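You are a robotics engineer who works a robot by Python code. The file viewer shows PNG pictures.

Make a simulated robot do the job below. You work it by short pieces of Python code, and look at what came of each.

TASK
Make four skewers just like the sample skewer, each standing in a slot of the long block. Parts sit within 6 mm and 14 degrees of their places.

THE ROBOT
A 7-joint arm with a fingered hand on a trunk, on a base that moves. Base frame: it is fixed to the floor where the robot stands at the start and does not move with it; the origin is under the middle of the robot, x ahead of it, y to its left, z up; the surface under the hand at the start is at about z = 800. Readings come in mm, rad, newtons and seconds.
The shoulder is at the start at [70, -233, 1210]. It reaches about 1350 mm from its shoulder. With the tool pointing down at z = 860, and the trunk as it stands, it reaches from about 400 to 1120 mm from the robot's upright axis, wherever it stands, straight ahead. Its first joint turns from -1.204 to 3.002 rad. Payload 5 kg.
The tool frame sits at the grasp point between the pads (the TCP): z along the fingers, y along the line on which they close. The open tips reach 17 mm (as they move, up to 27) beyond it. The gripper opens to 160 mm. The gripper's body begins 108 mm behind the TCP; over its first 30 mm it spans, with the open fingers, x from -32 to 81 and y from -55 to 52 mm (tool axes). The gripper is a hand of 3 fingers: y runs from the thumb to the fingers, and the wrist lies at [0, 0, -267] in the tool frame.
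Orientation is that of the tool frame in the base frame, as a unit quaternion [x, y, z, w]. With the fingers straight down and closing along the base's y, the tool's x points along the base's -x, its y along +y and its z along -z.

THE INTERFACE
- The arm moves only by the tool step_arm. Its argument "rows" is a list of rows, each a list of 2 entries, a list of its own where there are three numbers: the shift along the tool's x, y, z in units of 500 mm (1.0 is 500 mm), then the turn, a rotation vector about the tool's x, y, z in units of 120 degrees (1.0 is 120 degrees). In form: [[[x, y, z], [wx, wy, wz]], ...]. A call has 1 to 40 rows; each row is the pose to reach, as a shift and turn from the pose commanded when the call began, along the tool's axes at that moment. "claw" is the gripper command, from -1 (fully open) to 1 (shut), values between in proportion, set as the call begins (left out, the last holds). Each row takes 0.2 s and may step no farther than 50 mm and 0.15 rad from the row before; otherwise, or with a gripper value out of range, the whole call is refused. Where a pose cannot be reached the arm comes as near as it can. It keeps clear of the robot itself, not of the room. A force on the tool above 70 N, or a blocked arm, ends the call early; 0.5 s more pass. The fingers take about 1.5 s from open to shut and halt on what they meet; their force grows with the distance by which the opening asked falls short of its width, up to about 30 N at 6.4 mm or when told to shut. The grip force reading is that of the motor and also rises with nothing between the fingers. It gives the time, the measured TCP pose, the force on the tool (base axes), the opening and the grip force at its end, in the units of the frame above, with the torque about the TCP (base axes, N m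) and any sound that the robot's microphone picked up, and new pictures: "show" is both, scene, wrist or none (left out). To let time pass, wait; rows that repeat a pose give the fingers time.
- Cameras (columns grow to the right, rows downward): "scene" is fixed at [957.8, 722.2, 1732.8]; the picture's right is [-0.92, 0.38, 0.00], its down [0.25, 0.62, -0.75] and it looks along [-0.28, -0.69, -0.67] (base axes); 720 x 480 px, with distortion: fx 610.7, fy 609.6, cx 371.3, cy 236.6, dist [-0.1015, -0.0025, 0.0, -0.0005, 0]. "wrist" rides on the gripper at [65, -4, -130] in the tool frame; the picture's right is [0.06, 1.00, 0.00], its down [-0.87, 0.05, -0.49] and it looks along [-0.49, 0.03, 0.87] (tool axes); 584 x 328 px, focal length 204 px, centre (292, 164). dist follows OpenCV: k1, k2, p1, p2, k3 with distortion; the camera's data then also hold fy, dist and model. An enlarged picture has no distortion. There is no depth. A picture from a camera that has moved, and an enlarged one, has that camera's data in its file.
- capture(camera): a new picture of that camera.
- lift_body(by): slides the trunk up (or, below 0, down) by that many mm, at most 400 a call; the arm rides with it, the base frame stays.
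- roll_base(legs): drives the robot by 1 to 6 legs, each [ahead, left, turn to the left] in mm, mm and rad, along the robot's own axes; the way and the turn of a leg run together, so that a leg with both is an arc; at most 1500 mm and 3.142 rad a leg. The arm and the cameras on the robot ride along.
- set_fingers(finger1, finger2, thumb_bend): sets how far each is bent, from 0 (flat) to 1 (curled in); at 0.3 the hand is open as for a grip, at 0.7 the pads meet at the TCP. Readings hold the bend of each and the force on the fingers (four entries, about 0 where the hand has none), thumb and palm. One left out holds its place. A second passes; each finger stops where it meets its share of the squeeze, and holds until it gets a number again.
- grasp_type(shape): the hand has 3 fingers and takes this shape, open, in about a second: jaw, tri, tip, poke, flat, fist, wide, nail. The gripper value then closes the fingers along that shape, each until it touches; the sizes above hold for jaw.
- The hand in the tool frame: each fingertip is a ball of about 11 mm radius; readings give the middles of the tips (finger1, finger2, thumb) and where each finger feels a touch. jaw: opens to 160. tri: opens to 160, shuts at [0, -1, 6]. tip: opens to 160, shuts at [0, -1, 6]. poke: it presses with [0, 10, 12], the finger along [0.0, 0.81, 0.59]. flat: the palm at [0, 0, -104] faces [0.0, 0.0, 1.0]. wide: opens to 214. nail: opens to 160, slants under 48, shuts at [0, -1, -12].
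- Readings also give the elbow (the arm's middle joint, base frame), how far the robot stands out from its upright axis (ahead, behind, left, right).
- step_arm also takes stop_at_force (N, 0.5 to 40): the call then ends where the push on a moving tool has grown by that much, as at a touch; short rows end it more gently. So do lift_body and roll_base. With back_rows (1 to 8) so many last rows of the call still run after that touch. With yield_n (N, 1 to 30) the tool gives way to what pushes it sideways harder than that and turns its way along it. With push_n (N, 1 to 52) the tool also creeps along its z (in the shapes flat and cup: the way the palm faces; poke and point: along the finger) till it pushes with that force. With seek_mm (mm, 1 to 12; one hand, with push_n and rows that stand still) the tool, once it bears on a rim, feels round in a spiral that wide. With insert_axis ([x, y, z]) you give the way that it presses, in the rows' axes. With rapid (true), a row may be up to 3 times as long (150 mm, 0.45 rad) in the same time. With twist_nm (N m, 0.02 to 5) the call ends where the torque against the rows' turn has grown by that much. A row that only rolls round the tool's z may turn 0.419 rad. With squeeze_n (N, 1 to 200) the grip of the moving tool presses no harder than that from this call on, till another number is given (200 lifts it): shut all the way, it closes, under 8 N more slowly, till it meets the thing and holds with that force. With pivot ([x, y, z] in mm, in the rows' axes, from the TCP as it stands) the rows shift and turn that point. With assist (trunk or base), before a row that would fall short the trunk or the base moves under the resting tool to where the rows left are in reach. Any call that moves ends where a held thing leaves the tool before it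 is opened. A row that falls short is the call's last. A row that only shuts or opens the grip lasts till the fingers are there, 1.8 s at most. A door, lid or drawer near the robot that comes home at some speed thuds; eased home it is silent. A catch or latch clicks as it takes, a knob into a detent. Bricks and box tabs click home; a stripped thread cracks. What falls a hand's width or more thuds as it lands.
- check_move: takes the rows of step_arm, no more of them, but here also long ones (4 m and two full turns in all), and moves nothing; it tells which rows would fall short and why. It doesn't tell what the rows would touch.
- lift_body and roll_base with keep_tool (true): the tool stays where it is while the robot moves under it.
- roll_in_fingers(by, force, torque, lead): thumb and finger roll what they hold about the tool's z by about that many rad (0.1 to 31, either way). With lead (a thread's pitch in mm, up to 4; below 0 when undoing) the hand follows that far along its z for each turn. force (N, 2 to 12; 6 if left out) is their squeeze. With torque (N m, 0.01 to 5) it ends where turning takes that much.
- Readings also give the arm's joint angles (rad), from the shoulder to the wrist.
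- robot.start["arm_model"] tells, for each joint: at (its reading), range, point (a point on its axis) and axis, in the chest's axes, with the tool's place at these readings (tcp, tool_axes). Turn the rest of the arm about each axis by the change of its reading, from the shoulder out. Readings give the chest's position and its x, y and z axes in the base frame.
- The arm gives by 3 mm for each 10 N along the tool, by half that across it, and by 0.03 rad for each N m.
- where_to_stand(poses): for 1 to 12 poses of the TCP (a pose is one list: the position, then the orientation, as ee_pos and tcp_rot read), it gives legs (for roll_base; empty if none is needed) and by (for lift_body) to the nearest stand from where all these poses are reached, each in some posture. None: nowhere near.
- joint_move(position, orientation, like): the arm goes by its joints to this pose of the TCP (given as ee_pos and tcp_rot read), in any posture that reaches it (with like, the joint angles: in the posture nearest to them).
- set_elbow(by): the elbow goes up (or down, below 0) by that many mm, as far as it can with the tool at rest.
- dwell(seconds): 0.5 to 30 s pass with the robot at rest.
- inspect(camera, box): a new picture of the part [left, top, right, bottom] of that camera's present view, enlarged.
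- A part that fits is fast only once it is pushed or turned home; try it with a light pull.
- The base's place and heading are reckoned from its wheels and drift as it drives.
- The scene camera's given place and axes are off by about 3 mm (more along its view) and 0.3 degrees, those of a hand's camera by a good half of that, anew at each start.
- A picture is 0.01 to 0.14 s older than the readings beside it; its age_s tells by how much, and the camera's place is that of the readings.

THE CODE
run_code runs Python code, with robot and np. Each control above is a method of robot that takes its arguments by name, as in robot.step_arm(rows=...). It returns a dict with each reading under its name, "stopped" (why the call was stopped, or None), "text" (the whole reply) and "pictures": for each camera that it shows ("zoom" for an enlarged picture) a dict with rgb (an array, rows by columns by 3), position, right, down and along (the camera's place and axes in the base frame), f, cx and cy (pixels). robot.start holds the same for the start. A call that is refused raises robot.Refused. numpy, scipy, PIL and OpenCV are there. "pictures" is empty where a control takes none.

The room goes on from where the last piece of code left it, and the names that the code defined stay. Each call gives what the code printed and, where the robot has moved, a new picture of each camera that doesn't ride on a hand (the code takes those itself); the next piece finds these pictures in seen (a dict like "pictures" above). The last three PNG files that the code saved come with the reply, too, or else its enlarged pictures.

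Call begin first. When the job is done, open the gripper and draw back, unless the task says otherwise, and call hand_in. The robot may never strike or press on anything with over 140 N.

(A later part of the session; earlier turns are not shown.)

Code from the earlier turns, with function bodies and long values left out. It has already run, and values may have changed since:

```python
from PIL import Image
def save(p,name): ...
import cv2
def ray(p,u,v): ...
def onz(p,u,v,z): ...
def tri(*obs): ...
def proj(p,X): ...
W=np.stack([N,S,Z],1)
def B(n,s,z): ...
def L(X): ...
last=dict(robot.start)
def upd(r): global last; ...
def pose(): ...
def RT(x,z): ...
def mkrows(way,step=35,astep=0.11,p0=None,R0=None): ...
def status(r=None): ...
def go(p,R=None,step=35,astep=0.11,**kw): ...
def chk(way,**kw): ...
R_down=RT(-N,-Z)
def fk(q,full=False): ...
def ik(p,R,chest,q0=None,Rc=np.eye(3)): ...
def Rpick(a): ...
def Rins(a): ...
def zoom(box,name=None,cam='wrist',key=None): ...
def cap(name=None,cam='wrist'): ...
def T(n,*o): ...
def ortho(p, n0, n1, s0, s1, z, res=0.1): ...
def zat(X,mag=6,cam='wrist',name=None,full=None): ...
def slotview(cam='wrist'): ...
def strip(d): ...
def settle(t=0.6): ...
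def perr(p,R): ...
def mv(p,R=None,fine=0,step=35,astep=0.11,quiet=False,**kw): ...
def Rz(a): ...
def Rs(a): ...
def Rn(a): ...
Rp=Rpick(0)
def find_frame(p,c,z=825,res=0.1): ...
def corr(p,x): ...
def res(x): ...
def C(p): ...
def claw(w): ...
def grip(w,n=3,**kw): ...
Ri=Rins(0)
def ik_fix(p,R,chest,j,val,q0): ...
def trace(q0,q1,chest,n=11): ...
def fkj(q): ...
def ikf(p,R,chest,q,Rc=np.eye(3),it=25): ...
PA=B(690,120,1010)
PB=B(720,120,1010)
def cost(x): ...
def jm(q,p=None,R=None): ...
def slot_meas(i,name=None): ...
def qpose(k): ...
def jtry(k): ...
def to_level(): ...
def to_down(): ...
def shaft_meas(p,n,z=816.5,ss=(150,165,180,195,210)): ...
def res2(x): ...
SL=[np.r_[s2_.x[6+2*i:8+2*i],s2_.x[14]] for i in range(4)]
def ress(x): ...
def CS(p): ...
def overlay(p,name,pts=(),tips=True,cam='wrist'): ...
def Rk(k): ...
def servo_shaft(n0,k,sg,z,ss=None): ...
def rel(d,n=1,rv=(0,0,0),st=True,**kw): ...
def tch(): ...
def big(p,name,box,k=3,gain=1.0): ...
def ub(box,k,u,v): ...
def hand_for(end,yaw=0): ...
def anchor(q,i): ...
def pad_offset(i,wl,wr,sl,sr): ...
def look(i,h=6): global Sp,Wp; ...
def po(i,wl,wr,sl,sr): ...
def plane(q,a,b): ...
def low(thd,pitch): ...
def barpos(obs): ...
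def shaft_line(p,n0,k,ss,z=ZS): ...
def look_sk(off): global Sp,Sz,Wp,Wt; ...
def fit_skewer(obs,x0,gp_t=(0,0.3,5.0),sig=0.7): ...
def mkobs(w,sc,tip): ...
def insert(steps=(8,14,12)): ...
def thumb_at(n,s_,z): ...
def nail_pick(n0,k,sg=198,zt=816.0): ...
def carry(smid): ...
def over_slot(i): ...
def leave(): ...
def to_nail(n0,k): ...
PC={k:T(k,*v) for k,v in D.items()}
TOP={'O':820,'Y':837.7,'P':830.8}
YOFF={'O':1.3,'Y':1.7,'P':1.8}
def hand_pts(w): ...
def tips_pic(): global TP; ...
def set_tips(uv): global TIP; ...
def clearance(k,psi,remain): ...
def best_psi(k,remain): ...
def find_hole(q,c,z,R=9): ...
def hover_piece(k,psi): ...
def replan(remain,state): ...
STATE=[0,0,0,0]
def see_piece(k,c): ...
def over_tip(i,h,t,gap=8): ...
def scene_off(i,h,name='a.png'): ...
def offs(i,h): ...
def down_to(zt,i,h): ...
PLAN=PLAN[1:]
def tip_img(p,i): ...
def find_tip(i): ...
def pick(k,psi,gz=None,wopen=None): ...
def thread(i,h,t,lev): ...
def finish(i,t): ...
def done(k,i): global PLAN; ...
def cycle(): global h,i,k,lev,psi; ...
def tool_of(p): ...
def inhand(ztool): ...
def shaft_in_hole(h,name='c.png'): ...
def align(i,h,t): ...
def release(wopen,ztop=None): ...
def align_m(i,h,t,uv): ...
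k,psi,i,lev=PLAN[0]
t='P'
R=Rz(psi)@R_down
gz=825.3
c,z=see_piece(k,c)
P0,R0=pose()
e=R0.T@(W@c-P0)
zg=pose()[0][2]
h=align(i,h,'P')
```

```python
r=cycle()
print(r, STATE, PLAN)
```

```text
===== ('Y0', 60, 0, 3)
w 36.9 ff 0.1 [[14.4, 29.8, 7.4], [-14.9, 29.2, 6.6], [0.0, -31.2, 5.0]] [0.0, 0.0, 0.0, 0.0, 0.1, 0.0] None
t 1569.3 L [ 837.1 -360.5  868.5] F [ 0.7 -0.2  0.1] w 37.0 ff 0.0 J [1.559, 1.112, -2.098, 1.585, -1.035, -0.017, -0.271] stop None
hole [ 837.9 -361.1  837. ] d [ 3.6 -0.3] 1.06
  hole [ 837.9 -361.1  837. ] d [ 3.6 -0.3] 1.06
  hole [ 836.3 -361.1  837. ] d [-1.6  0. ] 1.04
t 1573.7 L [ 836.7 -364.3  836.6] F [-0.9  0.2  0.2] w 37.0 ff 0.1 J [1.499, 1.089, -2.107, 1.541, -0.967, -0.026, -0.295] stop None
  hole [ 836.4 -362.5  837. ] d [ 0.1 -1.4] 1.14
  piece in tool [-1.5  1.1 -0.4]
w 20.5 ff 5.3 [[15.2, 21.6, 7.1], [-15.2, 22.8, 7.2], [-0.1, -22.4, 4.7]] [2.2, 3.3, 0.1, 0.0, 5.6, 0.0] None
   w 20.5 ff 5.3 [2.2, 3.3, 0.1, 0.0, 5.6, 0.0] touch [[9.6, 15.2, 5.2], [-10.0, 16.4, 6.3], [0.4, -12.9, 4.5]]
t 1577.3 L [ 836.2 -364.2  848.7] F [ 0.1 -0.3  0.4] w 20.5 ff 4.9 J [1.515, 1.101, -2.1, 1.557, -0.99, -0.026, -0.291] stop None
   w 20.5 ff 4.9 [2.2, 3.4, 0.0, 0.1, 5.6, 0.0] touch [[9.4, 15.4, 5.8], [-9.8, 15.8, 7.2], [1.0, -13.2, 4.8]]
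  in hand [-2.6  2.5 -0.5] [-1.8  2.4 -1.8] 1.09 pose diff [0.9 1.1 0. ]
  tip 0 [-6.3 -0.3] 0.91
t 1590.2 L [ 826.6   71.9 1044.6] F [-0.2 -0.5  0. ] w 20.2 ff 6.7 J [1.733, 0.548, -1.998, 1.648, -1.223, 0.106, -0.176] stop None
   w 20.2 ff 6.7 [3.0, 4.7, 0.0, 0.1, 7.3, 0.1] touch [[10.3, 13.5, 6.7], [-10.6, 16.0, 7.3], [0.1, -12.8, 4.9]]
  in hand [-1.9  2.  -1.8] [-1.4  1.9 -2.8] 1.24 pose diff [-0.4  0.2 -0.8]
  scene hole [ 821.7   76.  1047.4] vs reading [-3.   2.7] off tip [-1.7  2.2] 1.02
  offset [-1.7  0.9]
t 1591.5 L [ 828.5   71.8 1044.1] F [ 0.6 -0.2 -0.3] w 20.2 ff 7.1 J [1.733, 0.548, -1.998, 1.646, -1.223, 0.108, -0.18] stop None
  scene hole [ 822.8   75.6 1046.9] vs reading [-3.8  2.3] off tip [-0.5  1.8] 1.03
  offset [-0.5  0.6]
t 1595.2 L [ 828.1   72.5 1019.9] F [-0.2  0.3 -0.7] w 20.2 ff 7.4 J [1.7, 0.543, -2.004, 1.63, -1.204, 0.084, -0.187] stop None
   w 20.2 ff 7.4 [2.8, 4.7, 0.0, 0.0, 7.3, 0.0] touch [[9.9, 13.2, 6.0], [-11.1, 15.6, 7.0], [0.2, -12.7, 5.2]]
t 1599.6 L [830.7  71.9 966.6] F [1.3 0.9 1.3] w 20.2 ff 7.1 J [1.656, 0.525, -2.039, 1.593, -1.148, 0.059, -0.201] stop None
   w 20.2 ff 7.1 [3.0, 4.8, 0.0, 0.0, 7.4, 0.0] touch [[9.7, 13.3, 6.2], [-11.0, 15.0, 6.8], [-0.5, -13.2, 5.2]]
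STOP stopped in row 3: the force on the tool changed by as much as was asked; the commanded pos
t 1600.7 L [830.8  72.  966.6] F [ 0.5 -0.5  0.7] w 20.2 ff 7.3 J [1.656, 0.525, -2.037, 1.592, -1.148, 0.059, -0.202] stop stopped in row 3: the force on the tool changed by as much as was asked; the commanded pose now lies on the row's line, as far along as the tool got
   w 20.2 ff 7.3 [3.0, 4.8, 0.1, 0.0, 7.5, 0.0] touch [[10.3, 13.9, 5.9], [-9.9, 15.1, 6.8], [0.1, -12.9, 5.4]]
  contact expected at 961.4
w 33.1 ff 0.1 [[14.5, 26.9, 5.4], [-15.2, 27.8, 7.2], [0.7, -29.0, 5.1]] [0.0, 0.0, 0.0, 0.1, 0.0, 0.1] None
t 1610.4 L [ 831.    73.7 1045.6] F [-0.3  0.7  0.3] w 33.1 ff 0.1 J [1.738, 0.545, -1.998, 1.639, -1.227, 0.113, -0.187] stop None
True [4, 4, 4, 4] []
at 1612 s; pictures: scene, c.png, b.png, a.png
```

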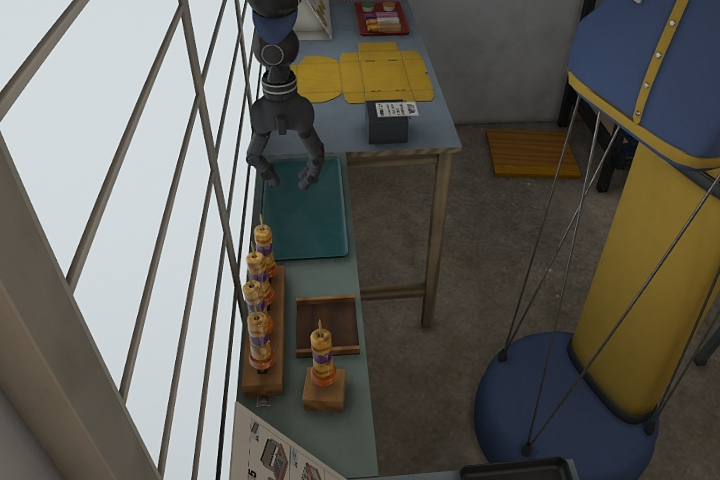

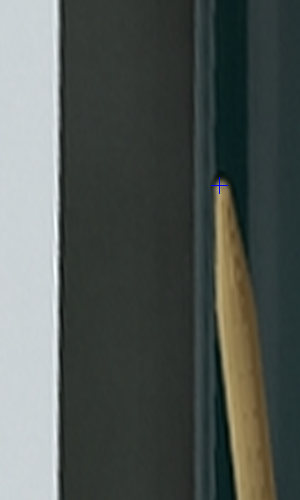

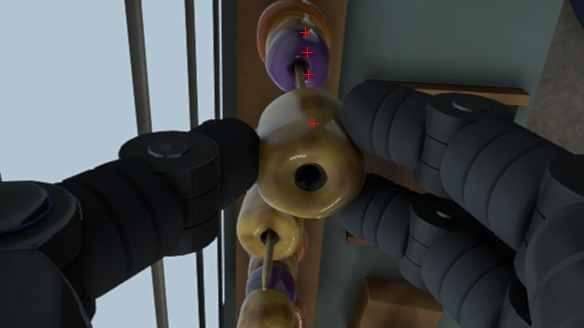

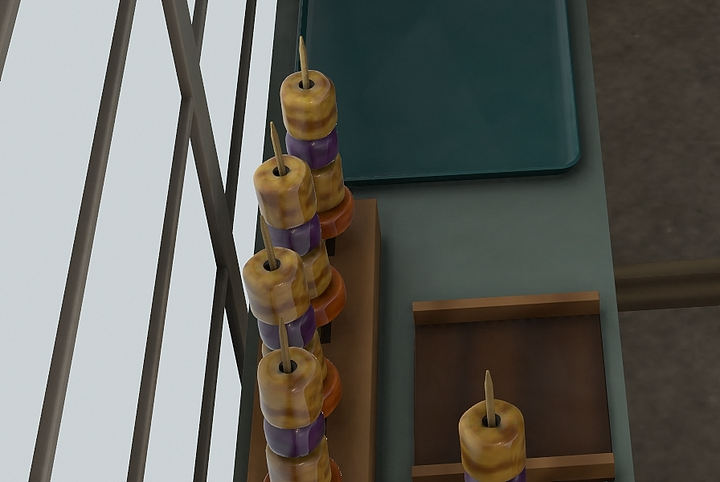

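```python
print(L(PA),L(PB)); print((W.T@Ri).round(2)); print((W.T@Rp).round(2)); status()
```

```text
[ 690.  120. 1010.] [ 720.  120. 1010.]
[[ 0.  0.  1.]
 [ 0. -1. -0.]
 [ 1.  0.  0.]]
[[ 0. -1.  0.]
 [-1.  0.  0.]
 [ 0.  0. -1.]]
t 1612.1 L [ 769.9   14.6 1044.7] F [-0.7 -0.4  0. ] w 33.1 ff 0.1 J [1.761, 0.677, -2.005, 1.854, -1.222, 0.054, -0.11] stop None
at 1612 s; pictures: none, as the robot has not moved
```

```python
from scipy.spatial.transform import Rotation as Rot
def Rview(tilt):
    a=np.radians(tilt); z_=np.array([np.sin(a),0,-np.cos(a)]); x_=np.array([-np.cos(a),0,-np.sin(a)]); y_=np.cross(z_,x_)
    return W@np.c_[x_,y_,z_]
mv(B(690,20,1045),Rp,quiet=True)
mv(B(670,60,1045),Rview(0))
rows=mkrows([(B(665,170,960),Rview(35))],35,0.11)
print(robot.check_move(rows=rows)['text'])
```

```text
t 1617.8 L [ 670.5   60.1 1046.7] F [-0.5 -0.1 -0.2] w 33.1 ff 0.1 J [1.765, 0.602, -2.0, 2.035, -1.22, 0.0, 1.709] stop None
every row is in reach
fingertips at the last pose, as now bent (base frame): [[685.0, -9.0, 944.0], [709.0, -15.0, 961.0], [679.0, -66.0, 954.0]]
at 1618 s; pictures: scene
```

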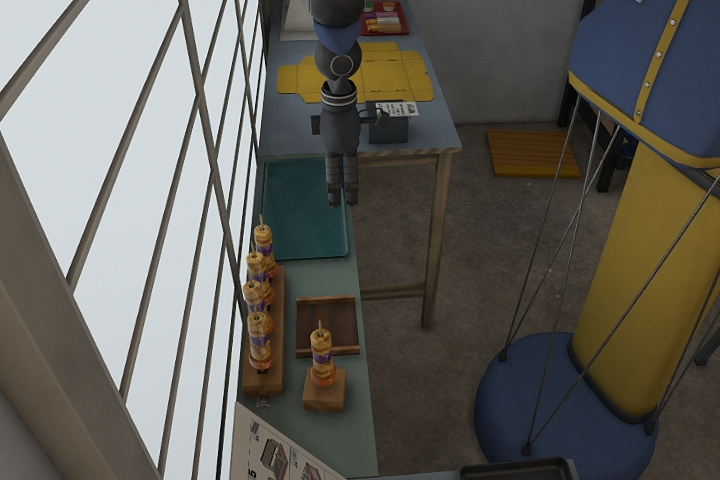

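```python
mv(B(665,170,960),Rview(35),stop_at_force=5)
grip(130,6)
cap('a.png')
zat(B(830,150,915),2.0,name='b.png')
zat(B(830,260,915),2.0,name='c.png')
```

```text
t 1624.5 L [664.7 170.6 958.8] F [-0.3 -0.6  0.6] w 33.1 ff 0.0 J [1.682, 0.133, -2.236, 2.044, -1.333, -0.677, 2.29] stop None
w 128.4 ff 0.0 [[14.6, 76.7, 6.0], [-14.6, 74.6, 6.8], [0.0, -77.3, 4.4]] [0.1, 0.1, 0.1, 0.0, 0.0, 0.0] None
at 1627 s; pictures: scene, a.png, b.png, c.png
```

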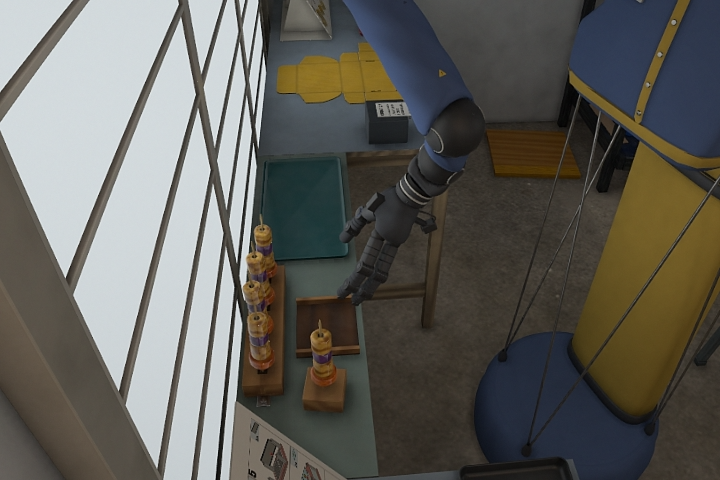

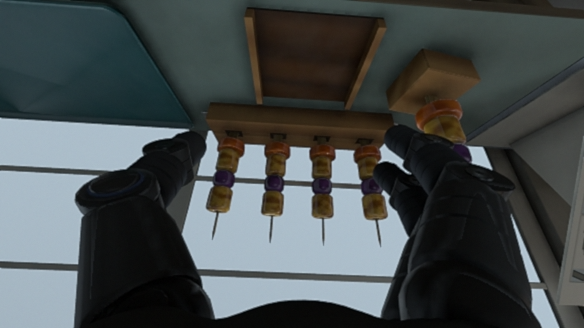

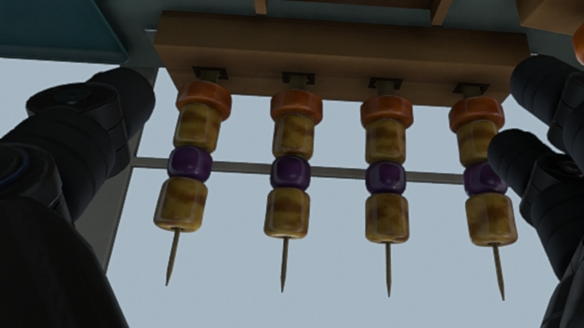

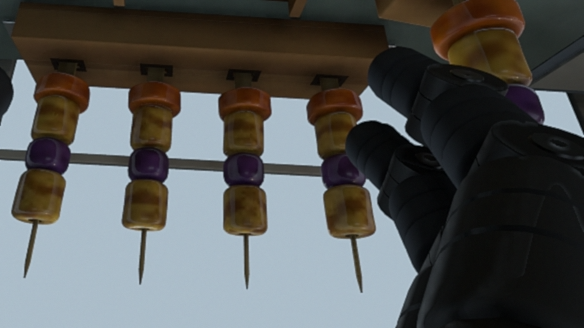

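```python
mv(B(590,170,965),Rview(35),stop_at_force=5)
mv(B(590,290,965),Rview(35),stop_at_force=5)
def strip(ns,name=None):
    z=zat(B(ns[0],ns[1],920),2.2); cam=C(z)
    # upright plane through the skewer, facing the camera
    o=np.array(cam['position']); ax=W@np.r_[ns,0]; d=(ax-o)*[1,1,0]; d/=np.linalg.norm(d); u=np.cross(d,[0,0,1])
    a,b=np.meshgrid(np.arange(-32,32,1/3),np.arange(1020,825,-1/3)); X=ax+a[...,None]*u+b[...,None]*np.array([0,0,1.])
    D=X-o; zc=D@cam['along']; U=cam['cx']+cam['f']*(D@cam['right'])/zc; V=cam['cy']+cam['f']*(D@cam['down'])/zc
    im=cv2.remap(z['rgb'],U.astype(np.float32),V.astype(np.float32),cv2.INTER_CUBIC)
    im=(255*(im/255.)**0.7).astype(np.uint8)
    for zz in (856.3,871.8,905.1,931.6,964.9,1005.5):
        y=int((1020-zz)*3); im[y,:20]=(255,0,0); im[y,-20:]=(255,0,0)
    return im
S_=[strip((721,341))]
mv(B(690,185,965),Rview(35),stop_at_force=5) if False else None
mv(B(590,185,965),Rview(35),stop_at_force=5,quiet=True)
mv(B(665,185,965),Rview(35),stop_at_force=5)
S_+=[strip(SL[j][:2]) for j in range(4)]
Image.fromarray(np.hstack(S_)).save('a.png')
```

```text
t 1631.1 L [591.7 169.7 965.3] F [ 0.4 -0.7 -0.1] w 128.4 ff 0.1 J [1.773, -0.073, -2.358, 2.157, -1.299, -0.616, 2.578] stop None
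t 1636.9 L [589.2 290.  964.3] F [0.  0.  0.3] w 128.4 ff 0.0 J [1.754, -0.194, -2.264, 1.946, -1.304, -0.487, 2.484] stop None
t 1647.1 L [664.2 184.7 962.8] F [-0.2 -0.3  0.5] w 128.4 ff 0.0 J [1.778, 0.024, -2.356, 2.035, -1.19, -0.604, 2.332] stop None
at 1647 s; pictures: scene, a.png
```

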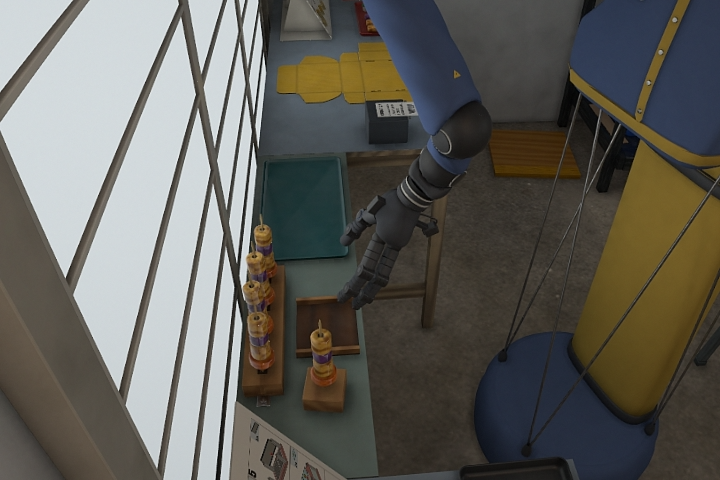

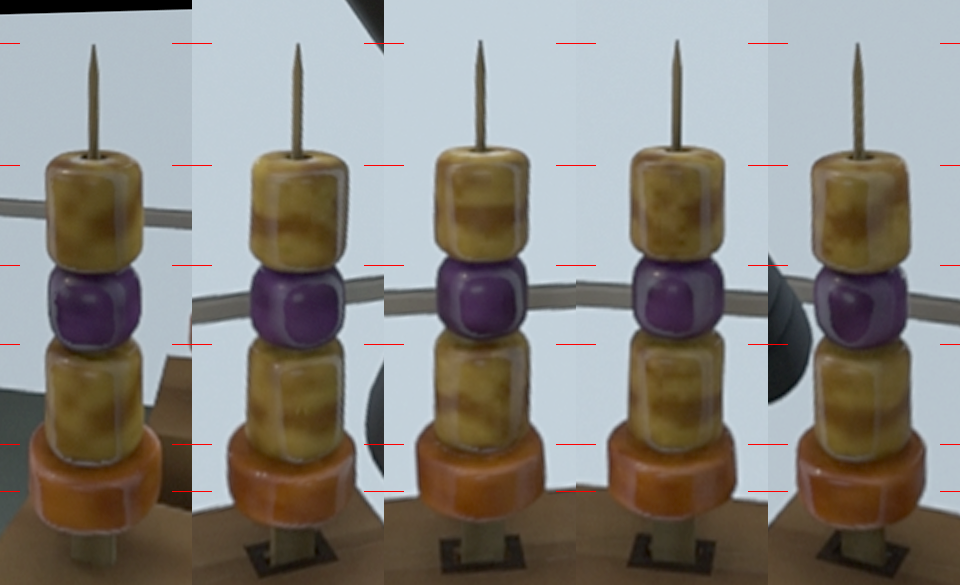

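```python
mv(B(620,60,1060),Rview(0),stop_at_force=5)
mv(B(600,-100,1080),Rp,stop_at_force=5)
r=upd(robot.step_arm(rows=[[[0,0,0],[0,0,0]]]*6,claw=-1)); print(r['width'])
robot.dwell(seconds=3)
zat(B(790,200,900),2.6,cam='scene',name='a.png')
Image.fromarray(robot.start['pictures']['scene']['rgb']).save('b.png')
```

```text
t 1654.9 L [ 620.5   59.8 1059. ] F [-0.2  0.4 -0.2] w 128.4 ff 0.1 J [1.922, 0.529, -2.189, 2.157, -1.051, 0.019, 1.845] stop None
t 1662.9 L [ 600.3 -100.5 1082.3] F [0.4 0.7 0.2] w 128.4 ff 0.1 J [1.941, 0.887, -2.168, 2.332, -1.199, -0.04, 0.101] stop None
160.0
at 1668 s; pictures: scene, a.png, b.png
```

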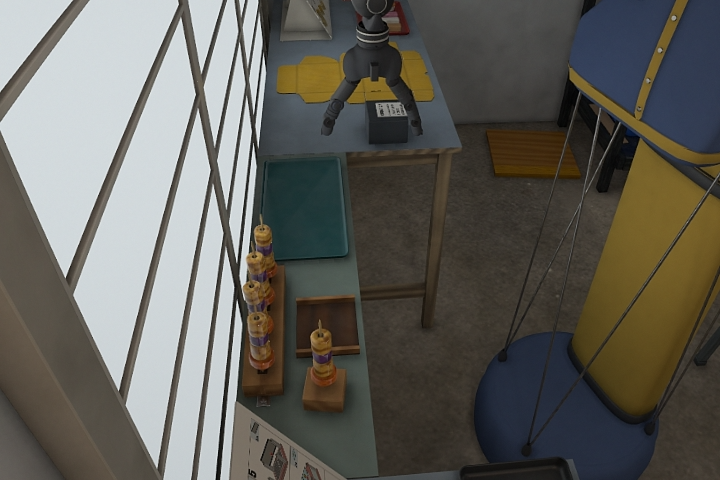

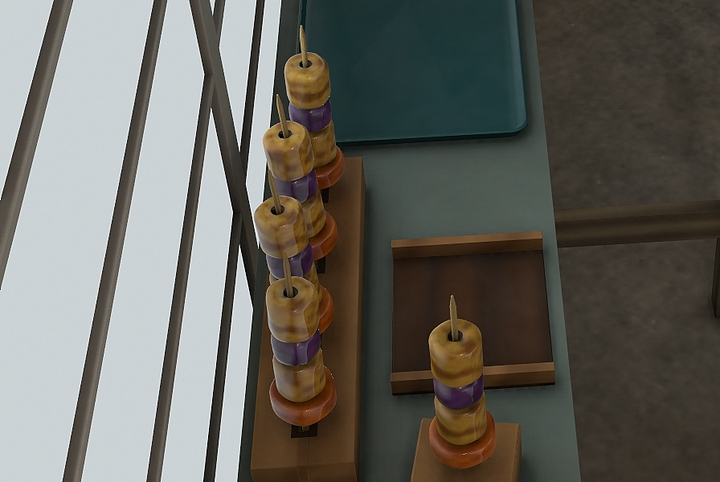

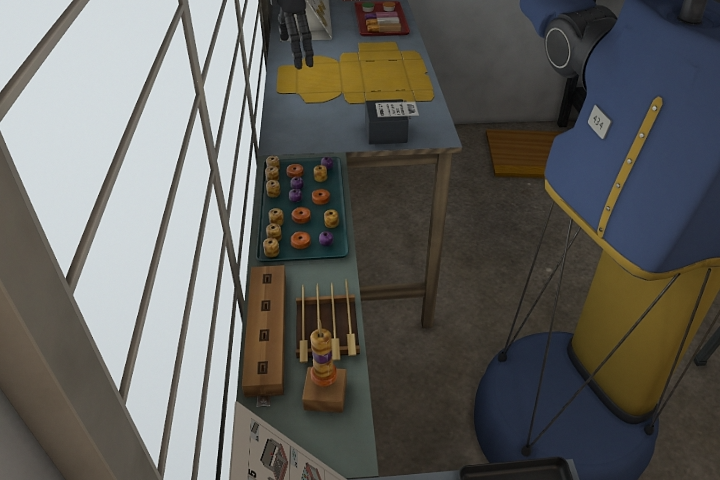

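Request:
hand_in()

```text
Handed in.
```

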